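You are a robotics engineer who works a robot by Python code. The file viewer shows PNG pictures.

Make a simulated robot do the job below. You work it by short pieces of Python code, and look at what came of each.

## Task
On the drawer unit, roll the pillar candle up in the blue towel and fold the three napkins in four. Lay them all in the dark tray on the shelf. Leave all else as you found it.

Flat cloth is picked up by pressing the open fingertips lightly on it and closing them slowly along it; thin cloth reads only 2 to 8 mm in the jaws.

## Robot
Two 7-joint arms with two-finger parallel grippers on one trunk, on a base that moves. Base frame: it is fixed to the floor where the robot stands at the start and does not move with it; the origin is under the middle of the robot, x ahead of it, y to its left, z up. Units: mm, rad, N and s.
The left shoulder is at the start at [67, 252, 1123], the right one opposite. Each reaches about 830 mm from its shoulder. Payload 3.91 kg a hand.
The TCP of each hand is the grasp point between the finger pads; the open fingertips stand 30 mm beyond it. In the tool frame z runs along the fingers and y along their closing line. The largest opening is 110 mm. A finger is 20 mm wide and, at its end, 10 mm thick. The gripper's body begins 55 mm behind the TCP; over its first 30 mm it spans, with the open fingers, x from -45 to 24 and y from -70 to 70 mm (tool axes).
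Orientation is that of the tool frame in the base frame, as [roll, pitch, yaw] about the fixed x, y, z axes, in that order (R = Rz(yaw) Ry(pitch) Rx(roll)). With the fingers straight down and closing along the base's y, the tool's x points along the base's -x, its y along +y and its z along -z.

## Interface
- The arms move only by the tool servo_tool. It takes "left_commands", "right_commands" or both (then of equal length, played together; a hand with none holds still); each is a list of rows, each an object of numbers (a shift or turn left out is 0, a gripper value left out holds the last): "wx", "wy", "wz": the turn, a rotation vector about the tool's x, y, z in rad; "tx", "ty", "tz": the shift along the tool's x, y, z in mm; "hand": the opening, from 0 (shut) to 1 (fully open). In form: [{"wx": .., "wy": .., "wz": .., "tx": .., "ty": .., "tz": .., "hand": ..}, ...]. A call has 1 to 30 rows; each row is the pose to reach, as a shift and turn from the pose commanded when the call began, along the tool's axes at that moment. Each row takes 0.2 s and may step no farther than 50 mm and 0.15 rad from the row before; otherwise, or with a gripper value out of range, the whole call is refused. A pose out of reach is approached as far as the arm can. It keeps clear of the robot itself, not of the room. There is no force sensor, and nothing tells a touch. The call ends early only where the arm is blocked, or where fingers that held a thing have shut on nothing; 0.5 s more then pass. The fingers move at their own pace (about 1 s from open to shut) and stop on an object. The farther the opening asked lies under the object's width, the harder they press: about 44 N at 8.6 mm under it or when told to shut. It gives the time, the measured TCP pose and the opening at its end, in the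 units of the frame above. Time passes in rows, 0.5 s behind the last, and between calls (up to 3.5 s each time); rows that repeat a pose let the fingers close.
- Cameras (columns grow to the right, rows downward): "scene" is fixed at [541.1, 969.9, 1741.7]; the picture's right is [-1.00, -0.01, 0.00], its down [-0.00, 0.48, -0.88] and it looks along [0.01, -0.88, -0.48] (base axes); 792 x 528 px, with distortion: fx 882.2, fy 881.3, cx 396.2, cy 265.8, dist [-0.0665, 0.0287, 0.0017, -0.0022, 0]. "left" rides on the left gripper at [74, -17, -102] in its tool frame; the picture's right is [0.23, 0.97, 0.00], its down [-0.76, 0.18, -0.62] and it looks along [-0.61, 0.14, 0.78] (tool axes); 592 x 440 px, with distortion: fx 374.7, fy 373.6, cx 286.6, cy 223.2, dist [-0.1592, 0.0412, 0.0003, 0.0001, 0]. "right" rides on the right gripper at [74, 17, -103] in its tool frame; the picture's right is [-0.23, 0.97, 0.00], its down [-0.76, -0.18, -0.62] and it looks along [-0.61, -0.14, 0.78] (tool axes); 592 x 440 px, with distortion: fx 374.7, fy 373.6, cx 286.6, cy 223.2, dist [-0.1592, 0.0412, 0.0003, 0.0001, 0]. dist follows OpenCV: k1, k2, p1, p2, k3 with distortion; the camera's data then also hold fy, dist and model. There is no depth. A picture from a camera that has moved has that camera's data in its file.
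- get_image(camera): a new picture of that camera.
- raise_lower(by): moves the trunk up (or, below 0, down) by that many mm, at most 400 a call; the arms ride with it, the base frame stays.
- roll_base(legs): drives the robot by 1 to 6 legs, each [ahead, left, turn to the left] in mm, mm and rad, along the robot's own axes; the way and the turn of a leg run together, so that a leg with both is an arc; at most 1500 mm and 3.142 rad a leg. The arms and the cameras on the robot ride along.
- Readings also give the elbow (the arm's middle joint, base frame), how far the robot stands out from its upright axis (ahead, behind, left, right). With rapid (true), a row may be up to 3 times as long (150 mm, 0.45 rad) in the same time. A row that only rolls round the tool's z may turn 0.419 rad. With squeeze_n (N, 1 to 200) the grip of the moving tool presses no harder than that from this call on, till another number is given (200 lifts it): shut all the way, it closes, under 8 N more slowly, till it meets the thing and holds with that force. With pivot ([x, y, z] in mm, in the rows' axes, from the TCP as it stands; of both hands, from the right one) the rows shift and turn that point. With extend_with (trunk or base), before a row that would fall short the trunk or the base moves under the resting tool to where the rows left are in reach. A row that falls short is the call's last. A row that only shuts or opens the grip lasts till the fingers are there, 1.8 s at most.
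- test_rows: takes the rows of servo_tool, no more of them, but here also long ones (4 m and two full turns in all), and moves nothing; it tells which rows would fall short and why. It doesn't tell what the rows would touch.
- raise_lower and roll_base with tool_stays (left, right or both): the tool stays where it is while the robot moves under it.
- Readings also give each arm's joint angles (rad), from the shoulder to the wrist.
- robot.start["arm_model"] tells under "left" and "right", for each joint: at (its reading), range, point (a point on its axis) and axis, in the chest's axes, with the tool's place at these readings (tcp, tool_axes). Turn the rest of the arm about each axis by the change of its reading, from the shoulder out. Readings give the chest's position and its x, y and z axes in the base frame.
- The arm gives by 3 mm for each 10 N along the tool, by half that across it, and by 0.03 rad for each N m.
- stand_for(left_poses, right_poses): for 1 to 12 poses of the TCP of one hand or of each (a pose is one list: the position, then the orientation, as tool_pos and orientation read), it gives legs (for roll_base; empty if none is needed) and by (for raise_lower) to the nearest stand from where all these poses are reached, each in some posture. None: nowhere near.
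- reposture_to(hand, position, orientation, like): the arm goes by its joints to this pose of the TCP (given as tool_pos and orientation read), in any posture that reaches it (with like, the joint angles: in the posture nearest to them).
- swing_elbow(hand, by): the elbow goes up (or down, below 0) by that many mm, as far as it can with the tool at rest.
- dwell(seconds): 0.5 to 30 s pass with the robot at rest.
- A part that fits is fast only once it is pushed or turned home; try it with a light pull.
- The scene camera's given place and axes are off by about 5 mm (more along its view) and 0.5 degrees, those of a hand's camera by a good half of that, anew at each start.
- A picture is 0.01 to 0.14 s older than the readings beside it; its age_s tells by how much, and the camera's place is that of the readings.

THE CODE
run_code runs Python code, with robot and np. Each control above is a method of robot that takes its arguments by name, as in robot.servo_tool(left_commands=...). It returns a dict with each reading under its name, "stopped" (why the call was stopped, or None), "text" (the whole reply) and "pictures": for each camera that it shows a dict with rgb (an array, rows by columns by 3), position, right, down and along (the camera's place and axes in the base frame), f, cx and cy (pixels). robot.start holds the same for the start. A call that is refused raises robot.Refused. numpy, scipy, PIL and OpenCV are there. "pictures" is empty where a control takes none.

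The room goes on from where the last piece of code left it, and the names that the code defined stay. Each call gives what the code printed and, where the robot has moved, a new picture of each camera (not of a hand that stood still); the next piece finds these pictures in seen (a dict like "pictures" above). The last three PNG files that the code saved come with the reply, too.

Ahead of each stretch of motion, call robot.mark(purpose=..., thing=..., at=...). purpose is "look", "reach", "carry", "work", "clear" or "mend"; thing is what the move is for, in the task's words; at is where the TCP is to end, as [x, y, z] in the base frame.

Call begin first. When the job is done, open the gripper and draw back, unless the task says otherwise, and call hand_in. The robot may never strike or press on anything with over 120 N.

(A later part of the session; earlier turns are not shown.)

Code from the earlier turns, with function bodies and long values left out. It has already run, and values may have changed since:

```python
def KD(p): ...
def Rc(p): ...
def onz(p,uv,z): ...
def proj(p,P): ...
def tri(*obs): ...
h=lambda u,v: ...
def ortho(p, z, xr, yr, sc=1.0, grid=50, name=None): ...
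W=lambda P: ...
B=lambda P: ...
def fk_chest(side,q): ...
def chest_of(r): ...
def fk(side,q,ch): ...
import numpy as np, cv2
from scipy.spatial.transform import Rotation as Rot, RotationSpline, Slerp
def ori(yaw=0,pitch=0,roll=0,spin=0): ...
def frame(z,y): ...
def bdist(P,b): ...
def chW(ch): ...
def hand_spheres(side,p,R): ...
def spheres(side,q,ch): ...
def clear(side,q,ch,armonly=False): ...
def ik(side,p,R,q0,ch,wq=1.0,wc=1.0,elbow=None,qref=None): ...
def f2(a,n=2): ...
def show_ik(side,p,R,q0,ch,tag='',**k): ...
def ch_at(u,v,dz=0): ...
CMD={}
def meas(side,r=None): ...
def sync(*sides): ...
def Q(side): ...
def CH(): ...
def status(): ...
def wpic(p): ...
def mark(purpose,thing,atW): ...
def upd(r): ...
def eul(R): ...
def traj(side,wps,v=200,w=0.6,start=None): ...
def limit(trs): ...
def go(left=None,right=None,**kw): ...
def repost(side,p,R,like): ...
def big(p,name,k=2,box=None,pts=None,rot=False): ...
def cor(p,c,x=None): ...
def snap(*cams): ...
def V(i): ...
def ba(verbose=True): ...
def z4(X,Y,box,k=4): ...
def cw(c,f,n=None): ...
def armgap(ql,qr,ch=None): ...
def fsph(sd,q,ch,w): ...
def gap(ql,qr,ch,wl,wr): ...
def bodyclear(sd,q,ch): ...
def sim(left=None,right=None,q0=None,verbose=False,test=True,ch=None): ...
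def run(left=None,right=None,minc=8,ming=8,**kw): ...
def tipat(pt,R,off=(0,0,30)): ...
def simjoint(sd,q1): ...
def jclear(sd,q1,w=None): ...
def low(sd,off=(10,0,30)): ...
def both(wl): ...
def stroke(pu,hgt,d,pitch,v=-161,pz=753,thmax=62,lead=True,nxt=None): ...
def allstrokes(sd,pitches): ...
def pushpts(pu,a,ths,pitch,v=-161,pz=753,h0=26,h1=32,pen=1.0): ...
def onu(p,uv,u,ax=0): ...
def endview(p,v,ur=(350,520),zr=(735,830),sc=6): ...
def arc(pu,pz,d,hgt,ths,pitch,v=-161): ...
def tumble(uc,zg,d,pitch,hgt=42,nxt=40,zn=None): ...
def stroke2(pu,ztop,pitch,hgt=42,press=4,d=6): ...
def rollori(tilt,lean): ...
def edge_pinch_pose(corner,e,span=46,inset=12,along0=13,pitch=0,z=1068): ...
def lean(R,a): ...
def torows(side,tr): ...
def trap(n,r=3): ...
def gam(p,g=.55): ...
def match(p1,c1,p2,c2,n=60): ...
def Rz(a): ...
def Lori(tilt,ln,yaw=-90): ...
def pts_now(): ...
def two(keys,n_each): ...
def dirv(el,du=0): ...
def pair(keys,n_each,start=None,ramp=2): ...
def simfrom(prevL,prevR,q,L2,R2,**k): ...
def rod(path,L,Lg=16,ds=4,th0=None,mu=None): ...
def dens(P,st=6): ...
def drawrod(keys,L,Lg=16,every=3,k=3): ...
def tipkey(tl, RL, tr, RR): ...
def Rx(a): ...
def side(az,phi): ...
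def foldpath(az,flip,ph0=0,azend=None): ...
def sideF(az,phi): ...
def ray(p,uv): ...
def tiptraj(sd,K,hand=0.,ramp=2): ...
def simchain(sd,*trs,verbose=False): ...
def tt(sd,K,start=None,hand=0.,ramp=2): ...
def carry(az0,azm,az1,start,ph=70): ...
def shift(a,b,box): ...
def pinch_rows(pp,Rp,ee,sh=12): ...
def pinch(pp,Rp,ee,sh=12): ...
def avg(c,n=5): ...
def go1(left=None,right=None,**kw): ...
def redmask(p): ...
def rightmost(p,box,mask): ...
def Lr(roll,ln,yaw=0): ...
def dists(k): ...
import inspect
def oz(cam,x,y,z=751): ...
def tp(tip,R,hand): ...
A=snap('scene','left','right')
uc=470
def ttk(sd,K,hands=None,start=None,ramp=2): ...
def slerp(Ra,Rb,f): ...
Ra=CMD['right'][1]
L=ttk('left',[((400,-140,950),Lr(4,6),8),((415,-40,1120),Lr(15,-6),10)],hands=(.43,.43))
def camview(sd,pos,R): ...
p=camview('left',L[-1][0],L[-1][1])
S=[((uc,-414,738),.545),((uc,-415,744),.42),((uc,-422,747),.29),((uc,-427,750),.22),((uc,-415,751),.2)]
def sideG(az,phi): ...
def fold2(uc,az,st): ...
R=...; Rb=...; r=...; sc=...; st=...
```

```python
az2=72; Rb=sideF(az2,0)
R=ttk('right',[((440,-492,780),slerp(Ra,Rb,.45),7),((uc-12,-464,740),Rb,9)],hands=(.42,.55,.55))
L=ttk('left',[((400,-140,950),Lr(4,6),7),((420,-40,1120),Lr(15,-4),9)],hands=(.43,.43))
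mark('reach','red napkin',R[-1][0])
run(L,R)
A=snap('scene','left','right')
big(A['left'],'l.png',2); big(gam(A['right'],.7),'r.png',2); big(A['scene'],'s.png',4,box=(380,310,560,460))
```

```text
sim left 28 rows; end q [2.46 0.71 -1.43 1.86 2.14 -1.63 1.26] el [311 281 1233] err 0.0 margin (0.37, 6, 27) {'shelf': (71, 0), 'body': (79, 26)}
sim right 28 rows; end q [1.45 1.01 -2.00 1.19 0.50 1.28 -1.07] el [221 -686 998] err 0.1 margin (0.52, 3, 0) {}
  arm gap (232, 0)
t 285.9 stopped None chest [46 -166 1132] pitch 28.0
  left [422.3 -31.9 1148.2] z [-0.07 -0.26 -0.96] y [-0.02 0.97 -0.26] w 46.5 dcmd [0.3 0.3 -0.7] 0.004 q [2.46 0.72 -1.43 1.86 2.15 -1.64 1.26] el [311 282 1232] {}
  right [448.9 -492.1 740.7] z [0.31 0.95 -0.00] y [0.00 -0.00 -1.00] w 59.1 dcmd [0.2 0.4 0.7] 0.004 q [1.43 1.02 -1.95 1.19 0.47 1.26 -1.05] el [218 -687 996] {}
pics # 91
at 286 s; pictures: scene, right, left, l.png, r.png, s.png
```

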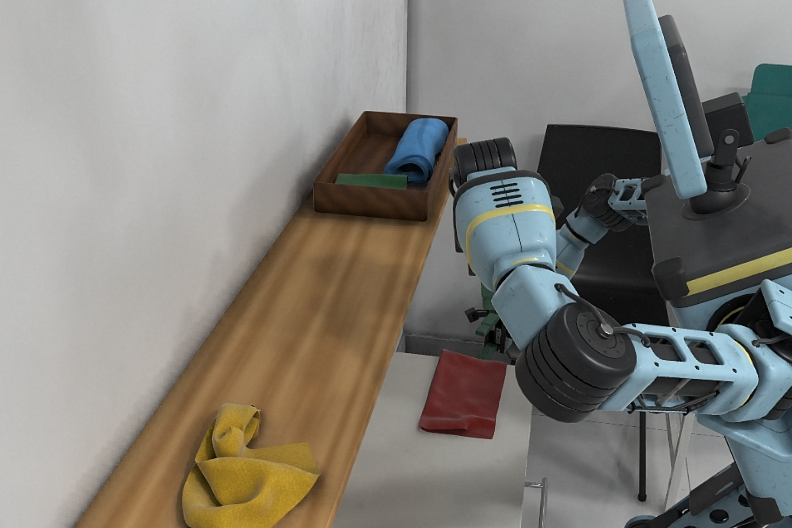

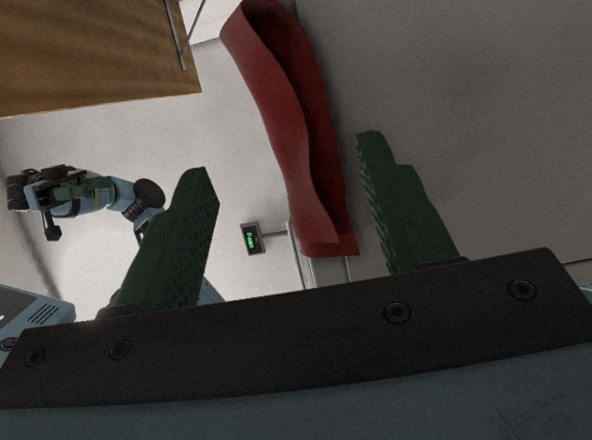

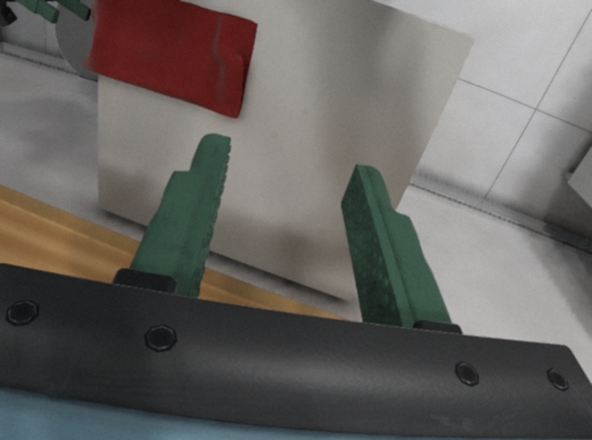

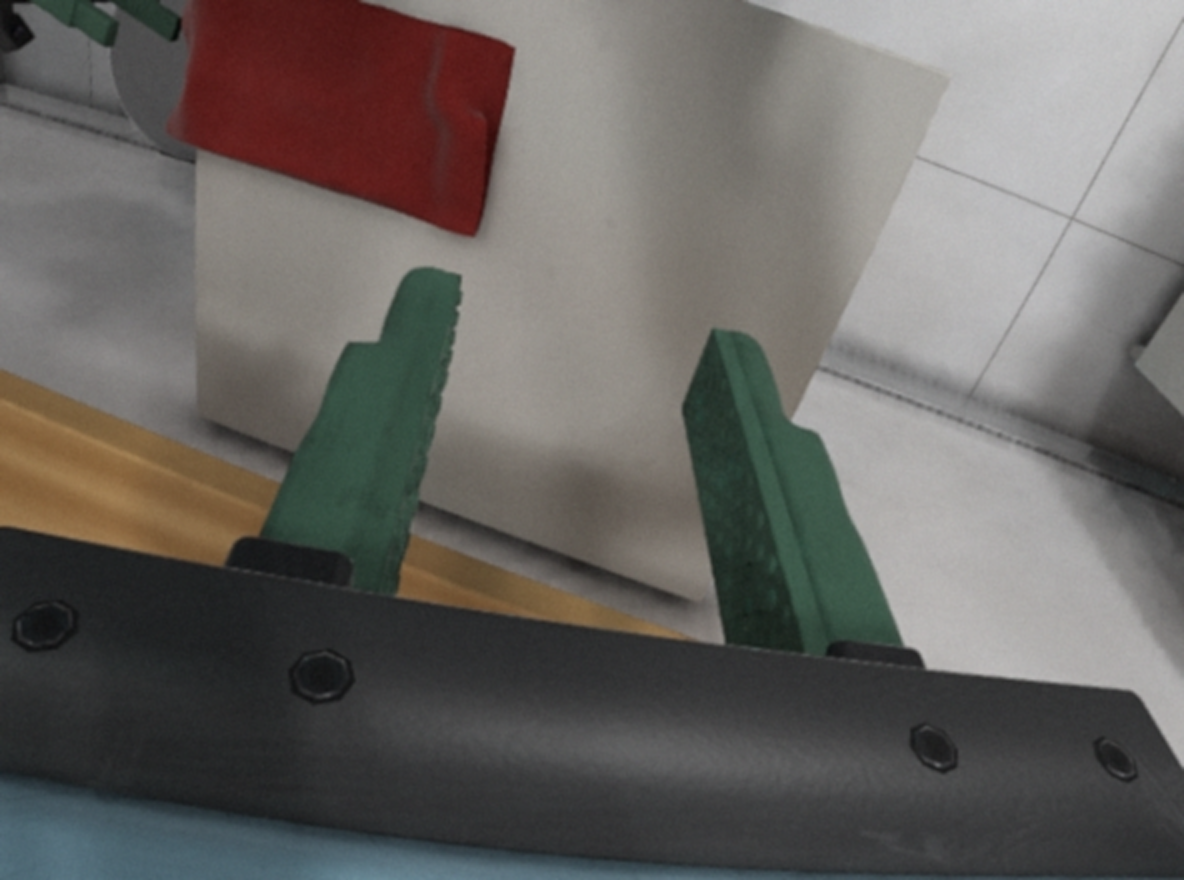

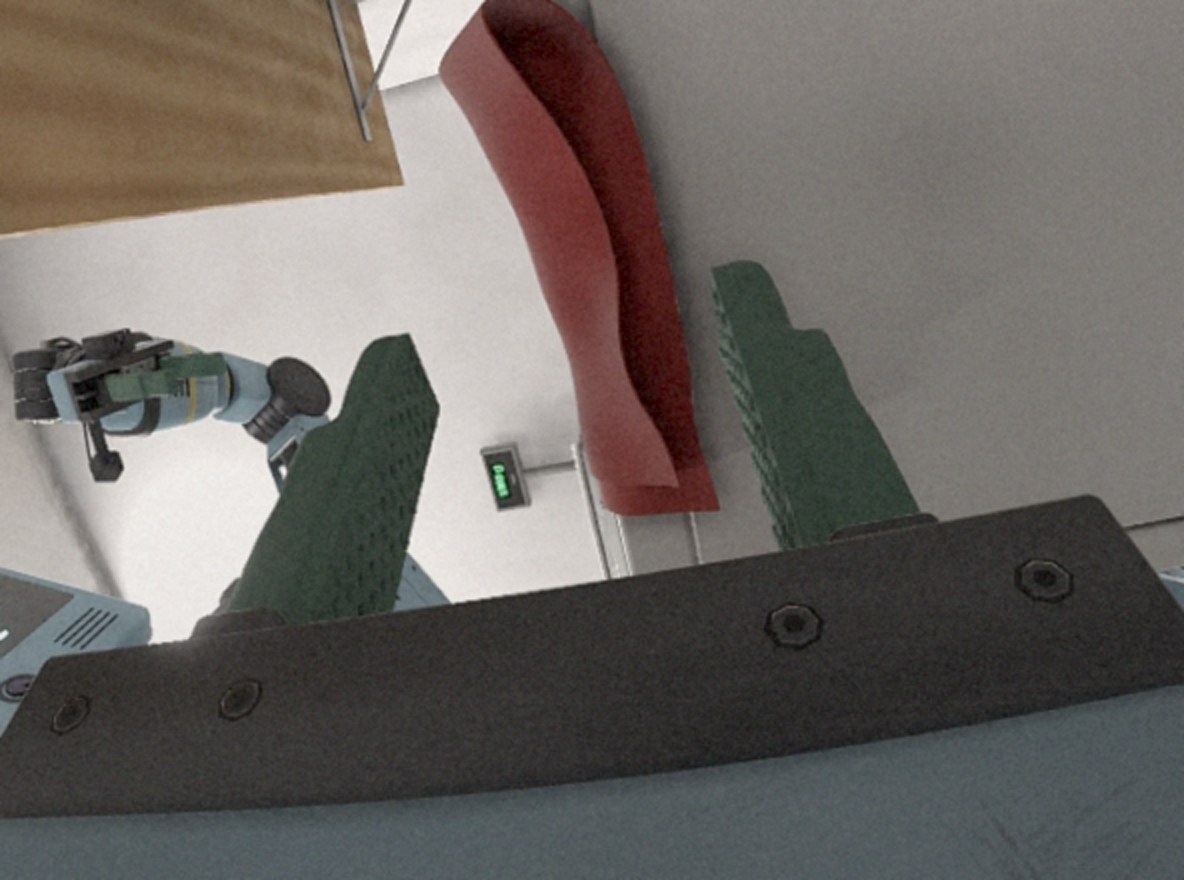

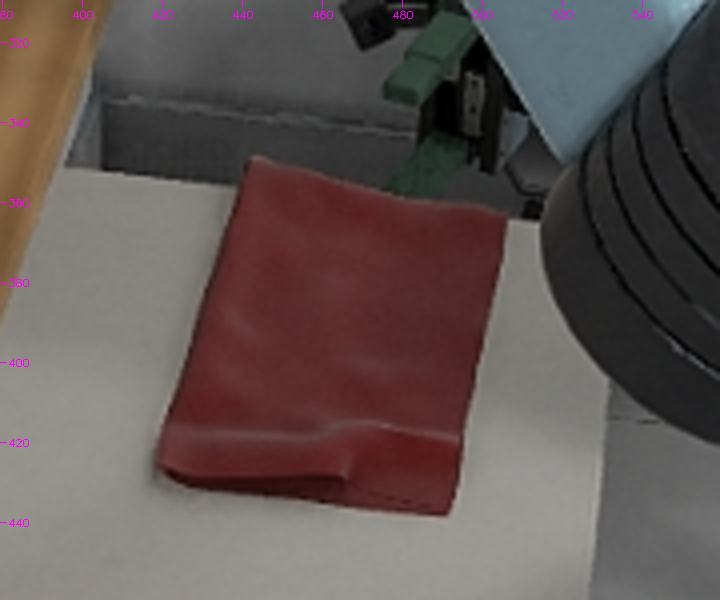

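```python
def onv(p,uv,v):
    d=ray(p,np.array(uv,float)); o=np.array(p['position'],float); return o+d*((v-o[1])/d[1])
print(A['right']['position'])
for n,px in dict(low1=(628,100),low2=(655,200),low3=(678,300),low4=(692,400),lowc=(719,511),top1=(570,140),top2=(605,230),top3=(620,330),topc=(678,487),edge=(618,530),seam=(695,530)).items():
    print(n,[np.round(onv(A['right'],h(*px),v)).tolist() for v in (-412,-425,-435,-445)])
print(tri((A['right'],h(719,511)),(V(90)['right'],h(388,259))))
print(tri((A['right'],h(678,487)),(V(90)['right'],h(437,272))))
```

```text
[ 487.9 -611.9  720.6]
low1 [[503.0, -412.0, 717.0], [502.0, -425.0, 717.0], [502.0, -435.0, 717.0], [501.0, -445.0, 717.0]]
low2 [[478.0, -412.0, 715.0], [478.0, -425.0, 715.0], [479.0, -435.0, 716.0], [479.0, -445.0, 716.0]]
low3 [[451.0, -412.0, 714.0], [453.0, -425.0, 715.0], [455.0, -435.0, 715.0], [457.0, -445.0, 715.0]]
low4 [[422.0, -412.0, 715.0], [427.0, -425.0, 716.0], [430.0, -435.0, 716.0], [433.0, -445.0, 716.0]]
lowc [[387.0, -412.0, 713.0], [394.0, -425.0, 714.0], [399.0, -435.0, 714.0], [404.0, -445.0, 714.0]]
top1 [[497.0, -412.0, 733.0], [496.0, -425.0, 732.0], [496.0, -435.0, 732.0], [495.0, -445.0, 731.0]]
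top2 [[473.0, -412.0, 729.0], [474.0, -425.0, 729.0], [475.0, -435.0, 728.0], [475.0, -445.0, 728.0]]
top3 [[446.0, -412.0, 731.0], [449.0, -425.0, 730.0], [451.0, -435.0, 730.0], [453.0, -445.0, 729.0]]
topc [[397.0, -412.0, 724.0], [403.0, -425.0, 723.0], [407.0, -435.0, 723.0], [412.0, -445.0, 723.0]]
edge [[387.0, -412.0, 743.0], [393.0, -425.0, 742.0], [398.0, -435.0, 741.0], [403.0, -445.0, 740.0]]
seam [[382.0, -412.0, 721.0], [389.0, -425.0, 721.0], [394.0, -435.0, 721.0], [400.0, -445.0, 721.0]]
(array([ 398.3, -432.1,  714. ]), [1.1, 1.1])
(array([ 411.2, -440.7,  723.4]), [1.1, 1.1])
at 286 s; pictures: none, as the robot has not moved
```

```python
S=[((uc-7,-443,735),.55),((uc-1,-424,735),.55),((uc,-418,736),.55),((uc,-418,743),.42),((uc,-424,747),.29),((uc,-429,750),.22),((uc,-418,751),.2)]
R=[tp(t,Rb,x) for t,x in S]
run(None,R)
A=snap('right'); big(gam(A['right'],.7),'r.png',2)
```

```text
sim right 7 rows; end q [1.46 1.00 -1.94 1.31 0.49 1.13 -1.07] el [226 -683 998] err 0.0 margin (0.62, 3, 0) {'unit': (76, 2)}
  arm gap (465, 2)
t 287.9 stopped None chest [46 -167 1132] pitch 28.0
  left [422.4 -32.0 1147.7] z [-0.07 -0.26 -0.96] y [-0.01 0.97 -0.26] w 46.5 dcmd [0.4 0.3 -1.2] 0.004 q [2.46 0.72 -1.43 1.86 2.14 -1.64 1.26] el [311 282 1232] {}
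  right [460.5 -445.8 751.1] z [0.31 0.95 -0.00] y [0.00 -0.00 -1.00] w 21.4 dcmd [-0.2 0.7 0.1] 0.004 q [1.46 1.00 -1.94 1.31 0.49 1.13 -1.07] el [226 -683 999] {}
pics # 92
at 288 s; pictures: scene, right, r.png
```

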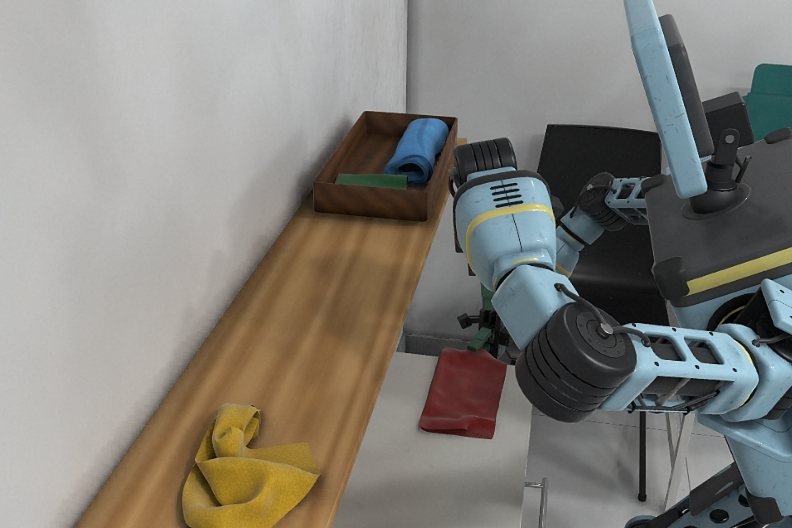

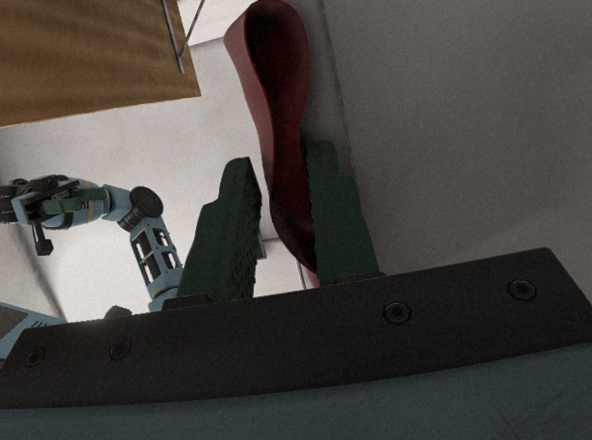

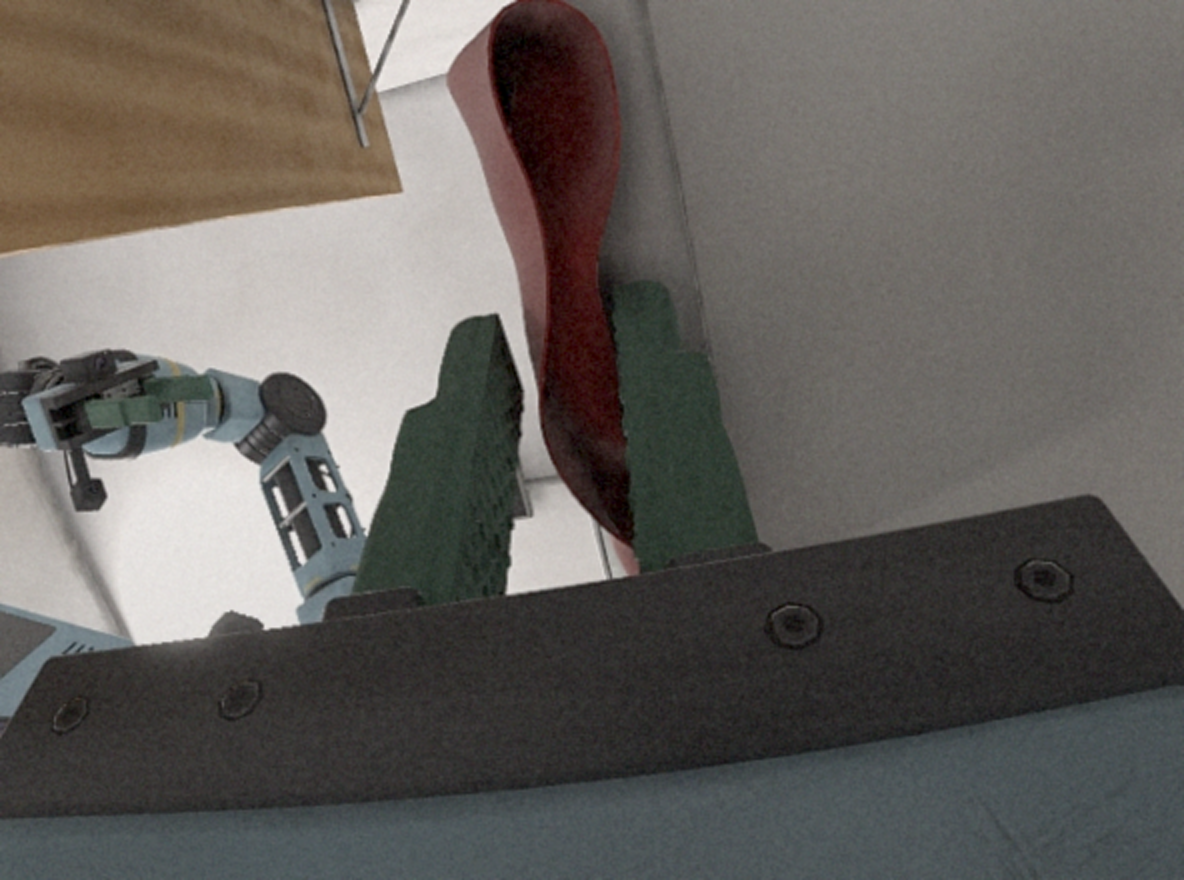

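```python
pr=avg('right') if 'avg' in globals() else A['right']
big(gam(pr,.5),'r.png',5,box=(220,60,400,290))
A=snap('left','right','scene'); big(gam(A['left'],.6),'l.png',6,box=(0,0,160,100))
for n,px in dict(low1=(620,140),low2=(610,220),low3=(598,275),top1=(520,160),top2=(545,270),top3=(541,400)).items():
    print(n,[np.round(onv(A['right'],h(*px),v)).tolist() for v in (-412,-425,-435,-445)])
```

```text
pics # 93
pics # 94
low1 [[504.0, -412.0, 731.0], [504.0, -425.0, 731.0], [504.0, -435.0, 731.0], [503.0, -445.0, 731.0]]
low2 [[490.0, -412.0, 736.0], [490.0, -425.0, 736.0], [491.0, -435.0, 736.0], [492.0, -445.0, 735.0]]
low3 [[479.0, -412.0, 741.0], [481.0, -425.0, 740.0], [482.0, -435.0, 740.0], [484.0, -445.0, 739.0]]
top1 [[505.0, -412.0, 751.0], [504.0, -425.0, 749.0], [504.0, -435.0, 748.0], [504.0, -445.0, 747.0]]
top2 [[483.0, -412.0, 751.0], [484.0, -425.0, 750.0], [485.0, -435.0, 748.0], [486.0, -445.0, 747.0]]
top3 [[456.0, -412.0, 759.0], [459.0, -425.0, 756.0], [462.0, -435.0, 754.0], [465.0, -445.0, 753.0]]
at 288 s; pictures: r.png, l.png
```

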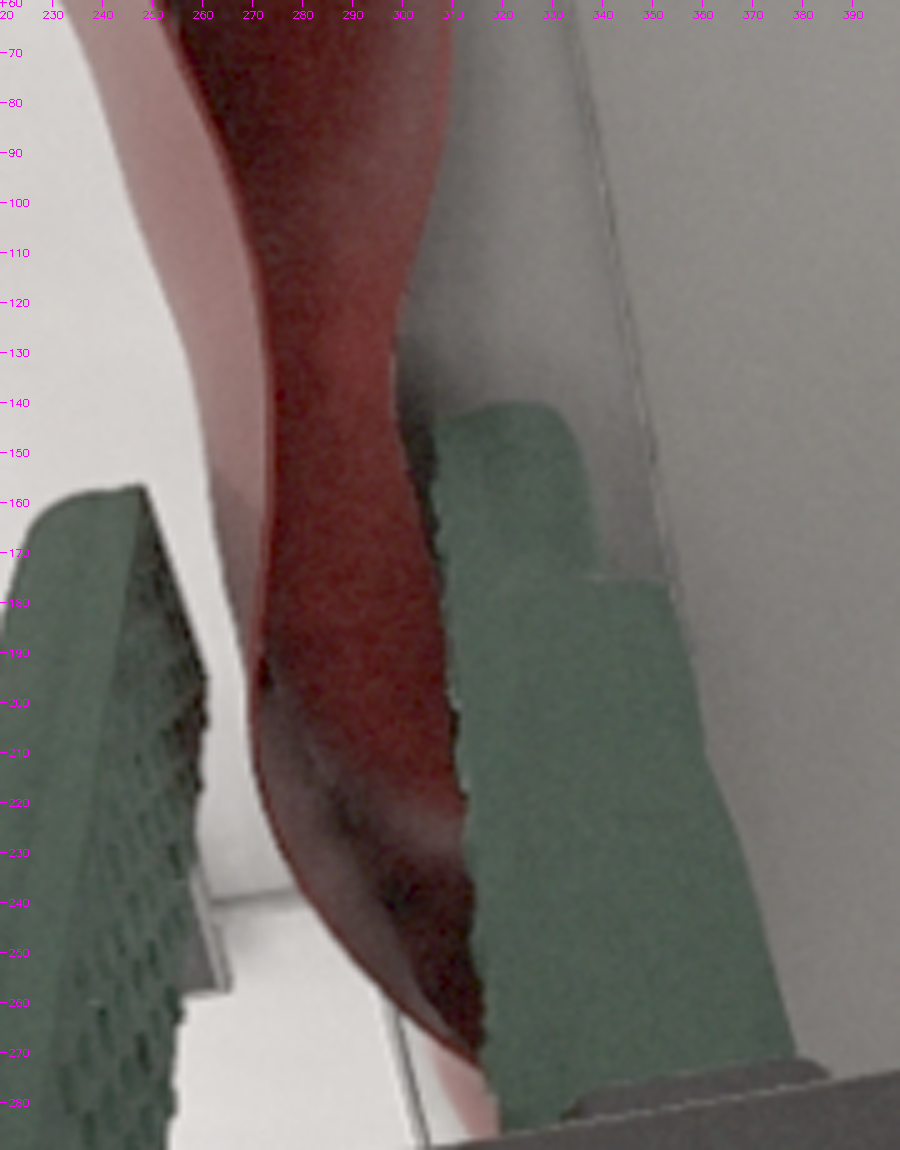

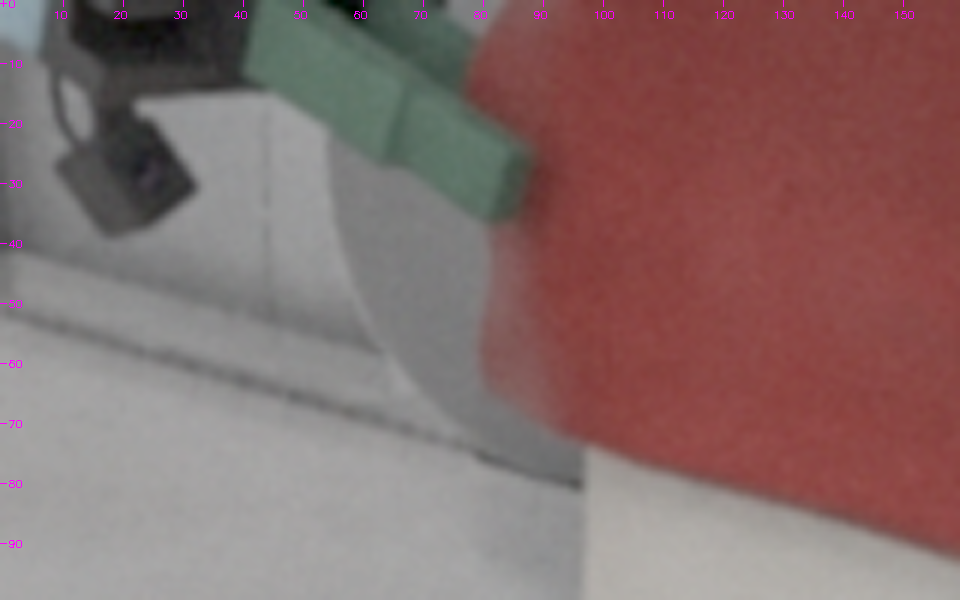

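```python
R=[tp((uc,-418,751),Rb,.1),tp((uc,-418,750),Rb,0),tp((uc,-418,750),Rb,0)]
run(None,R)
A=snap('left','right','scene'); big(gam(A['right'],.6),'r.png',4,box=(180,0,420,290)); big(gam(A['left'],.6),'l.png',4,box=(0,0,280,160))
```

```text
sim right 3 rows; end q [1.46 1.00 -1.94 1.31 0.49 1.13 -1.08] el [226 -682 998] err 0.0 margin (0.63, 3, 2) {'unit': (76, 0)}
  arm gap (467, 0)
t 289.1 stopped None chest [46 -166 1132] pitch 28.0
  left [422.4 -31.9 1147.9] z [-0.07 -0.26 -0.96] y [-0.01 0.97 -0.26] w 46.5 dcmd [0.4 0.4 -1.0] 0.004 q [2.46 0.72 -1.43 1.86 2.14 -1.64 1.26] el [311 282 1232] {}
  right [460.6 -445.6 749.9] z [0.31 0.95 -0.00] y [0.00 -0.00 -1.00] w 10.6 dcmd [-0.1 1.0 -0.1] 0.004 q [1.46 0.99 -1.94 1.31 0.49 1.13 -1.07] el [227 -682 998] {}
pics # 95
at 289 s; pictures: scene, right, r.png, l.png
```

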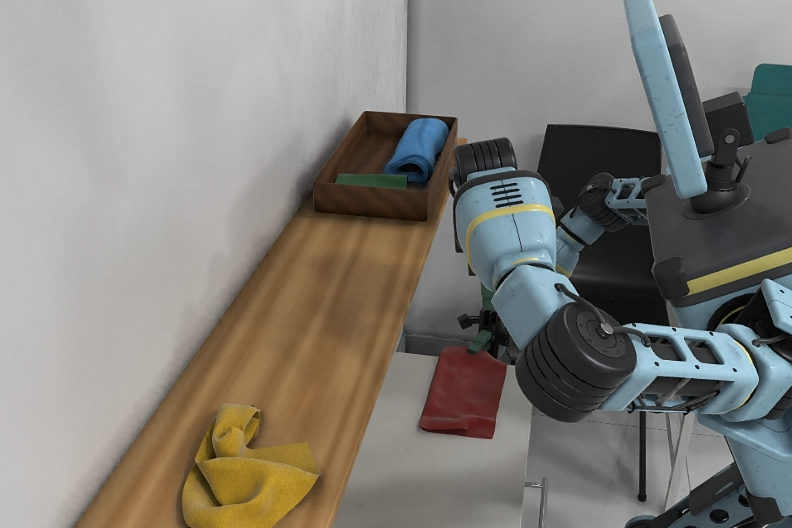

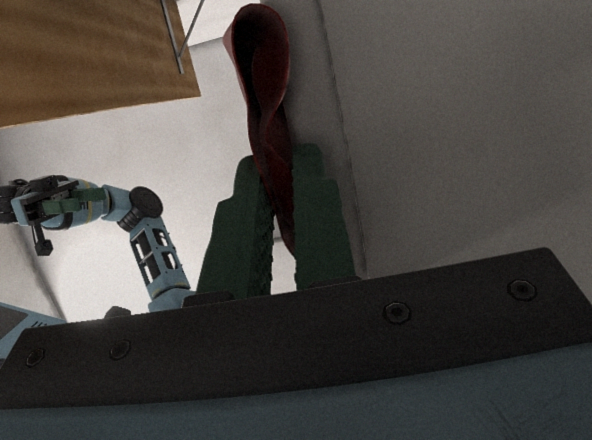

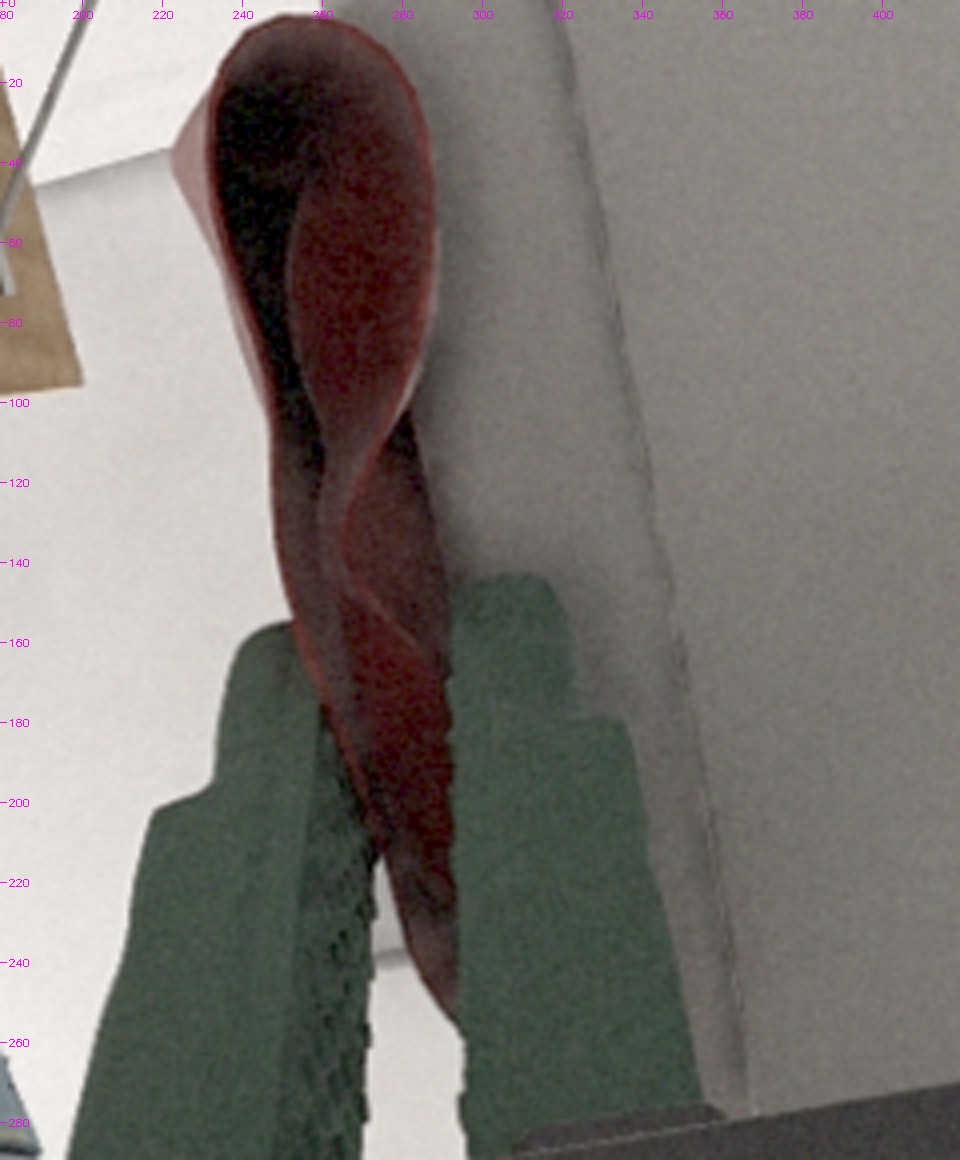

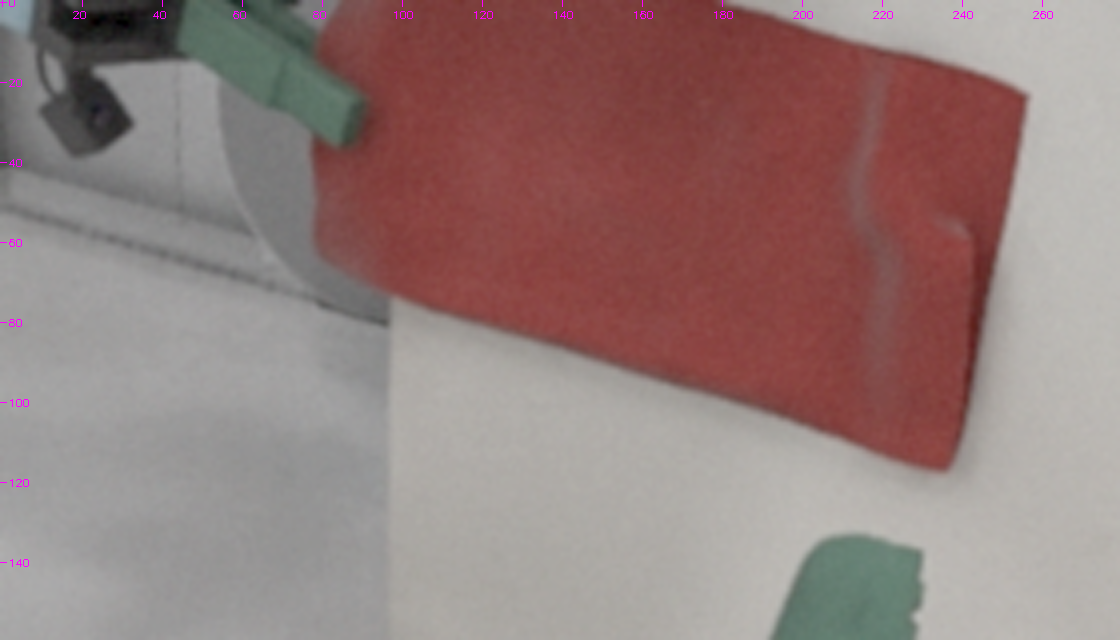

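```python
r=robot.get_image(camera='right'); print(r['text'][:900])
A=snap('right'); big(gam(A['right'],.5),'r.png',4,box=(180,0,420,290))
```

```text
taken
pics # 96
at 289 s; pictures: r.png
```

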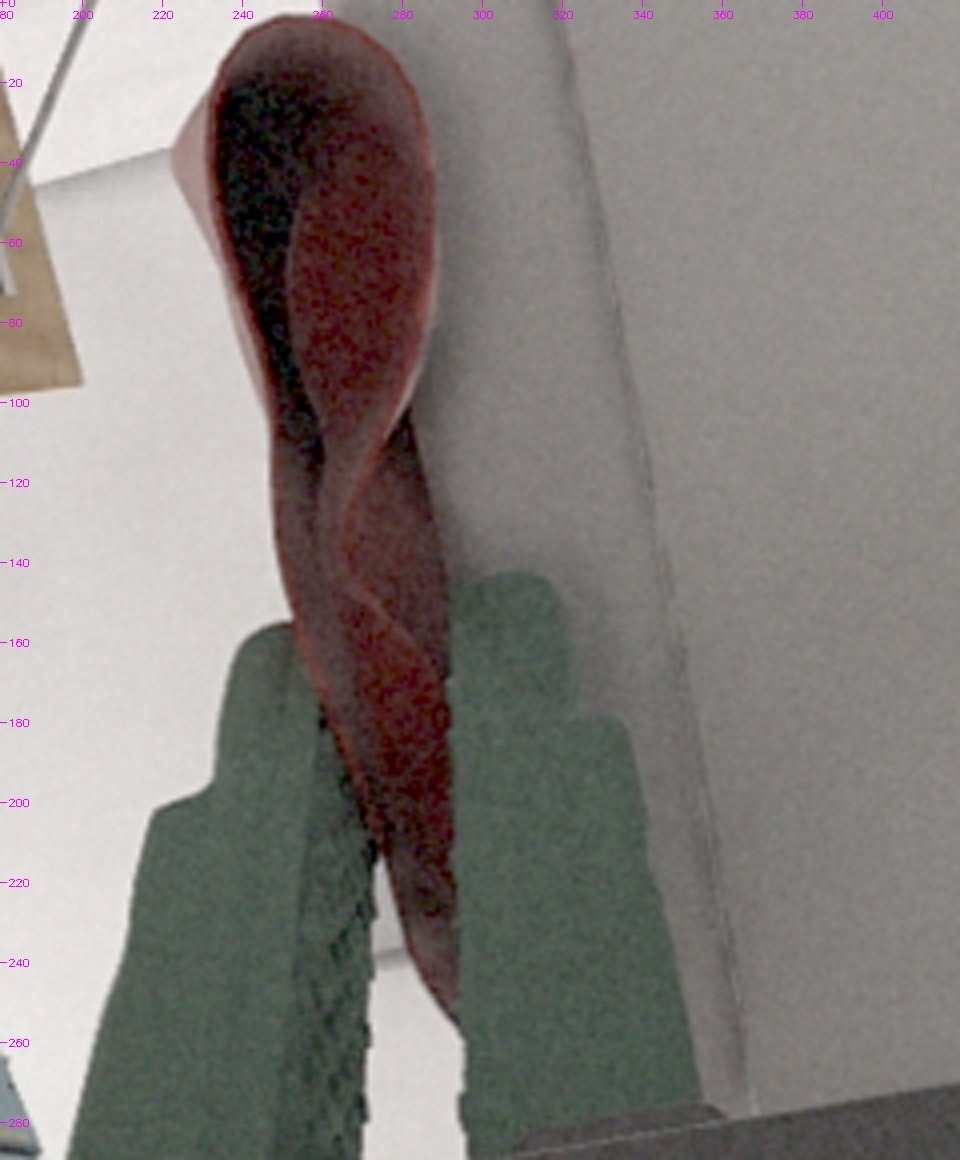

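```python
mark('mend','red napkin',tipat(np.array([uc,-425,750.]),Rb))
R=[tp((uc,-419,755),Rb,.18),tp((uc,-422,758),Rb,.22),tp((uc,-426,759),Rb,.22)]
run(None,R)
A=snap('left','right'); big(gam(A['right'],.5),'r.png',4,box=(180,0,420,290))
```

```text
sim right 3 rows; end q [1.47 1.02 -1.94 1.32 0.48 1.14 -1.06] el [223 -688 1004] err 0.0 margin (0.62, 3, 2) {'unit': (77, 0)}
  arm gap (468, 0)
t 290.1 stopped None chest [46 -166 1132] pitch 28.0
  left [422.4 -32.0 1147.8] z [-0.07 -0.26 -0.96] y [-0.01 0.97 -0.26] w 46.5 dcmd [0.4 0.3 -1.1] 0.004 q [2.46 0.72 -1.43 1.86 2.14 -1.64 1.26] el [311 282 1232] {}
  right [461.3 -454.1 759.0] z [0.31 0.95 -0.00] y [0.00 -0.00 -1.00] w 24.4 dcmd [0.5 0.4 0.0] 0.005 q [1.47 1.02 -1.94 1.32 0.47 1.13 -1.05] el [223 -687 1004] {}
pics # 97
at 290 s; pictures: scene, right, r.png
```

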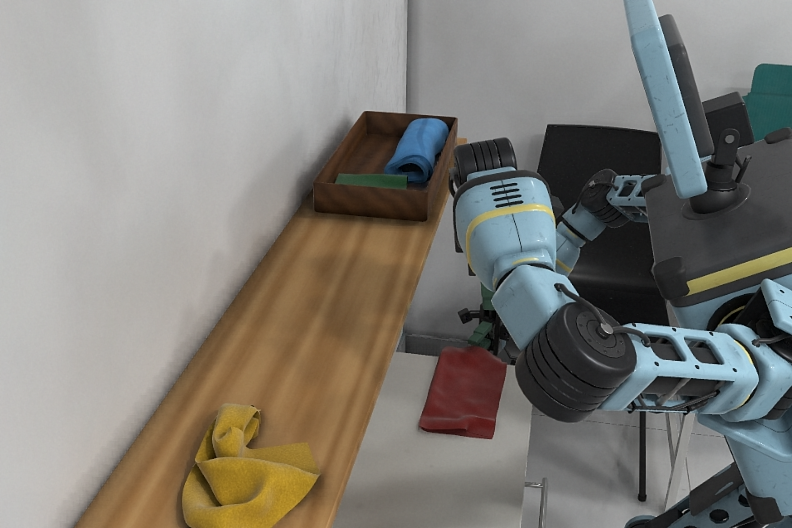

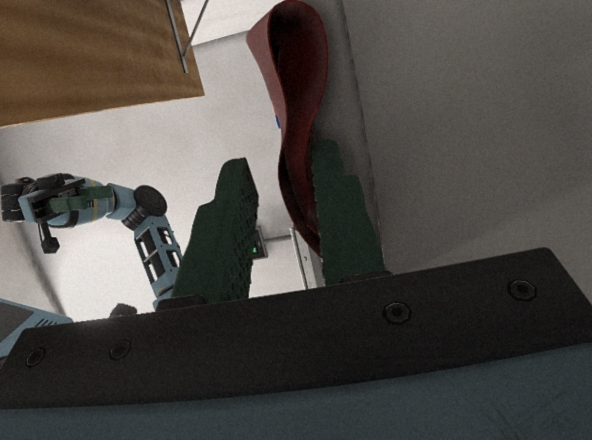

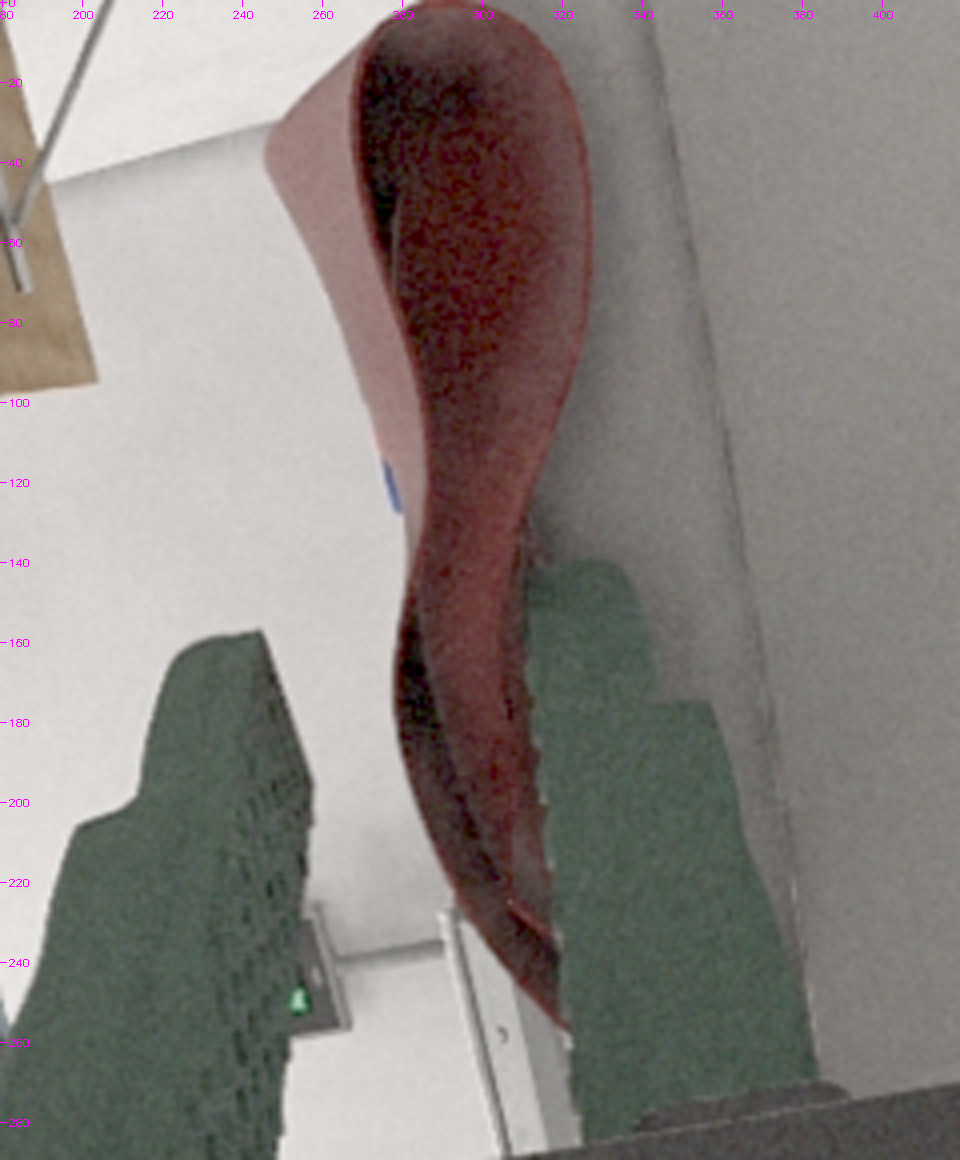

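```python
print([np.round(onz(A['left'],np.array(px,float),750)) for px in ((78,14),(79,40),(78,60))])
R=[tp((uc,-424,754),Rb,.12),tp((uc,-423,749),Rb,0),tp((uc,-423,749),Rb,0)]
mark('reach','red napkin',R[-1][0])
run(None,R)
A=snap('left','right'); big(gam(A['right'],.5),'r.png',4,box=(180,0,420,290));big(gam(A['left'],.6),'l.png',4,box=(0,0,280,160))
```

```text
[array([ 461., -453.,  750.]), array([ 499., -451.,  750.]), array([ 530., -453.,  750.])]
sim right 3 rows; end q [1.45 1.00 -1.93 1.29 0.48 1.15 -1.07] el [225 -683 997] err 0.0 margin (0.63, 3, 0) {}
  arm gap (467, 1)
t 290.9 stopped None chest [46 -166 1132] pitch 28.0
  left [422.4 -31.9 1147.9] z [-0.07 -0.26 -0.96] y [-0.01 0.97 -0.26] w 46.5 dcmd [0.4 0.4 -1.0] 0.004 q [2.46 0.72 -1.43 1.86 2.14 -1.64 1.26] el [311 282 1232] {}
  right [460.5 -450.9 749.7] z [0.31 0.95 -0.00] y [0.00 -0.00 -1.00] w 2.3 dcmd [-0.3 0.6 0.7] 0.005 q [1.45 1.00 -1.93 1.29 0.48 1.14 -1.06] el [225 -683 997] {}
pics # 98
at 291 s; pictures: scene, right, r.png, l.png
```

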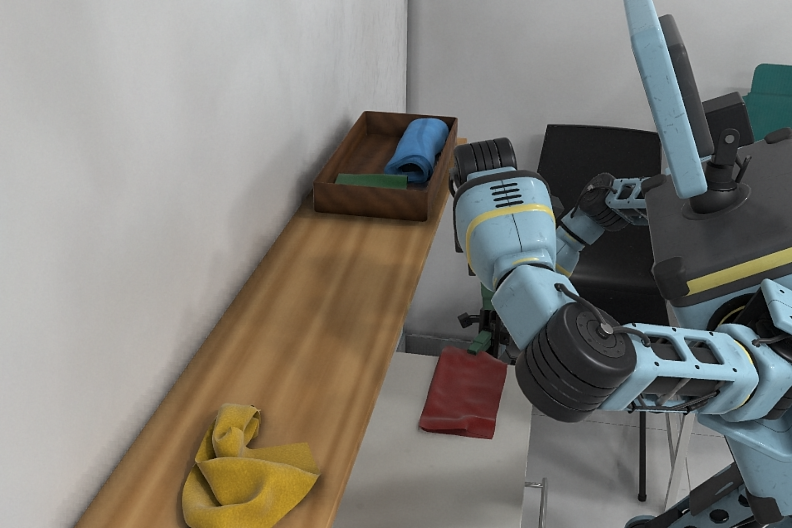

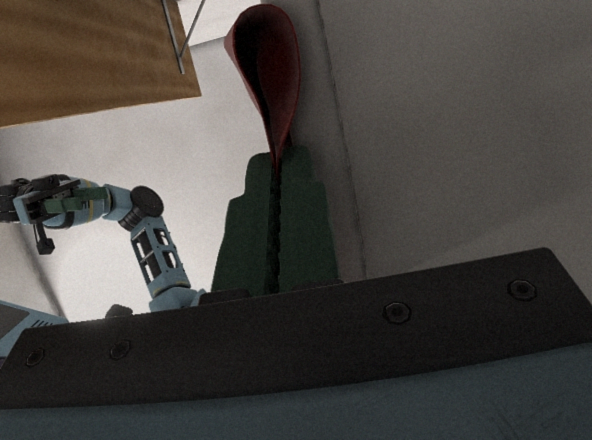

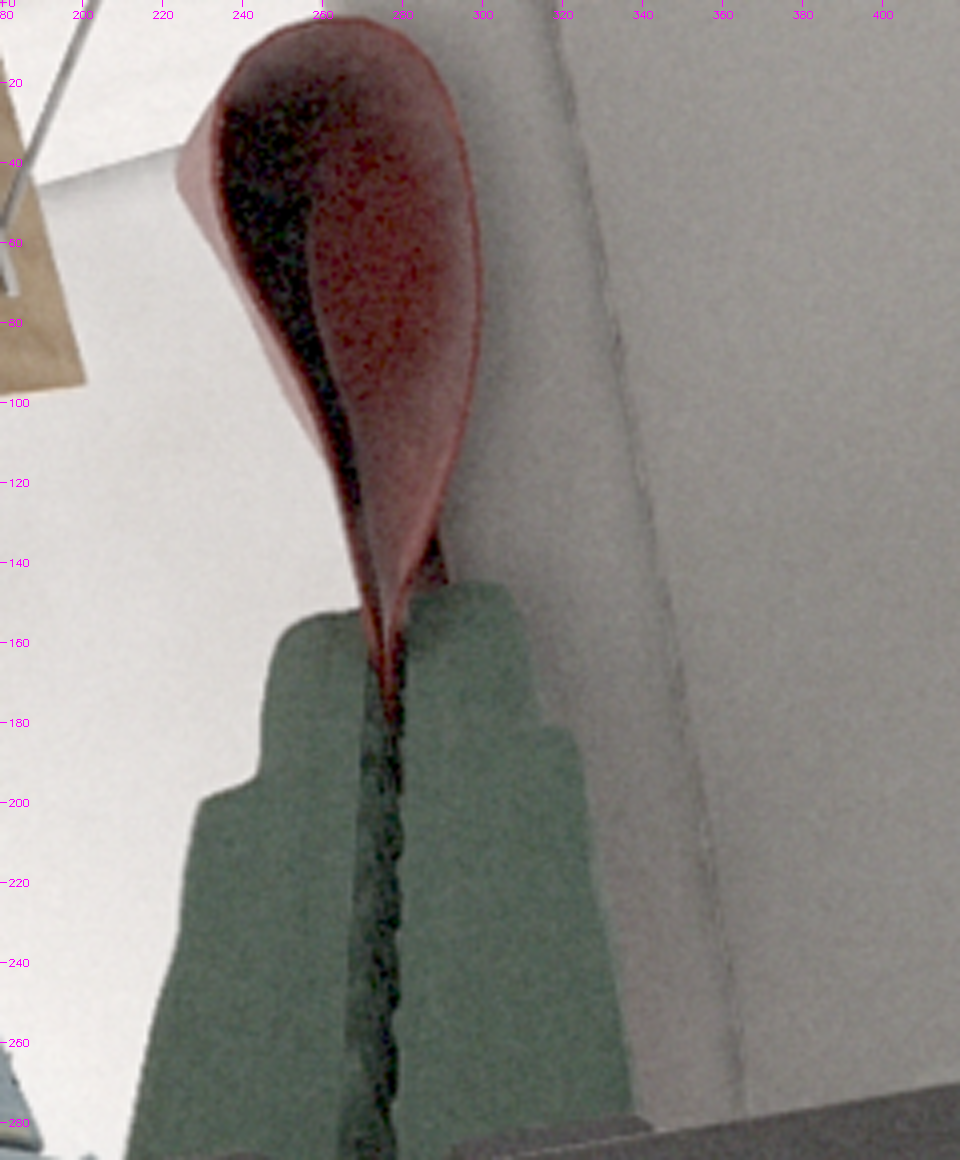

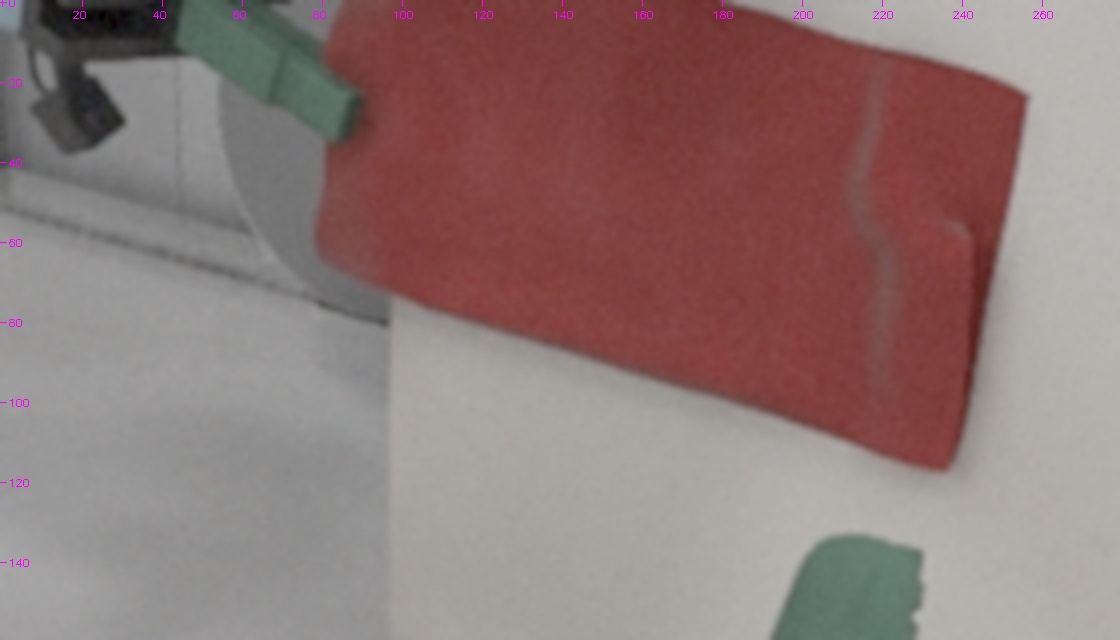

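```python
R=ttk('right',[((uc,-465,790),sideG(az2,26),4),((uc,-508,863),sideG(az2,62),5)])
mark('work','red napkin',R[-1][0])
run(None,R)
A=snap('left','right','scene'); big(gam(A['left'],.7),'l.png',3,box=(0,0,330,220)); big(A['scene'],'s.png',4,box=(380,270,560,430))
```

```text
sim right 12 rows; end q [2.50 1.41 -2.29 2.01 -1.34 0.77 0.50] el [140 -743 1137] err 0.2 margin (0.23, 3, 8) {'shelf': (49, 11), 'tray': (76, 11)}
  arm gap (442, 11)
t 293.7 stopped None chest [46 -166 1133] pitch 27.9
  left [422.4 -31.9 1147.7] z [-0.07 -0.26 -0.96] y [-0.01 0.97 -0.26] w 46.5 dcmd [0.4 0.4 -1.2] 0.004 q [2.46 0.72 -1.43 1.86 2.14 -1.63 1.26] el [311 282 1232] {}
  right [461.0 -521.0 888.7] z [0.31 0.44 -0.84] y [-0.00 -0.88 -0.47] w 2.3 dcmd [0.3 0.4 0.5] 0.005 q [2.33 1.43 -2.10 2.01 -1.37 0.80 0.52] el [139 -744 1128] {'shelf': 47}
pics # 99
at 294 s; pictures: scene, right, l.png, s.png
```

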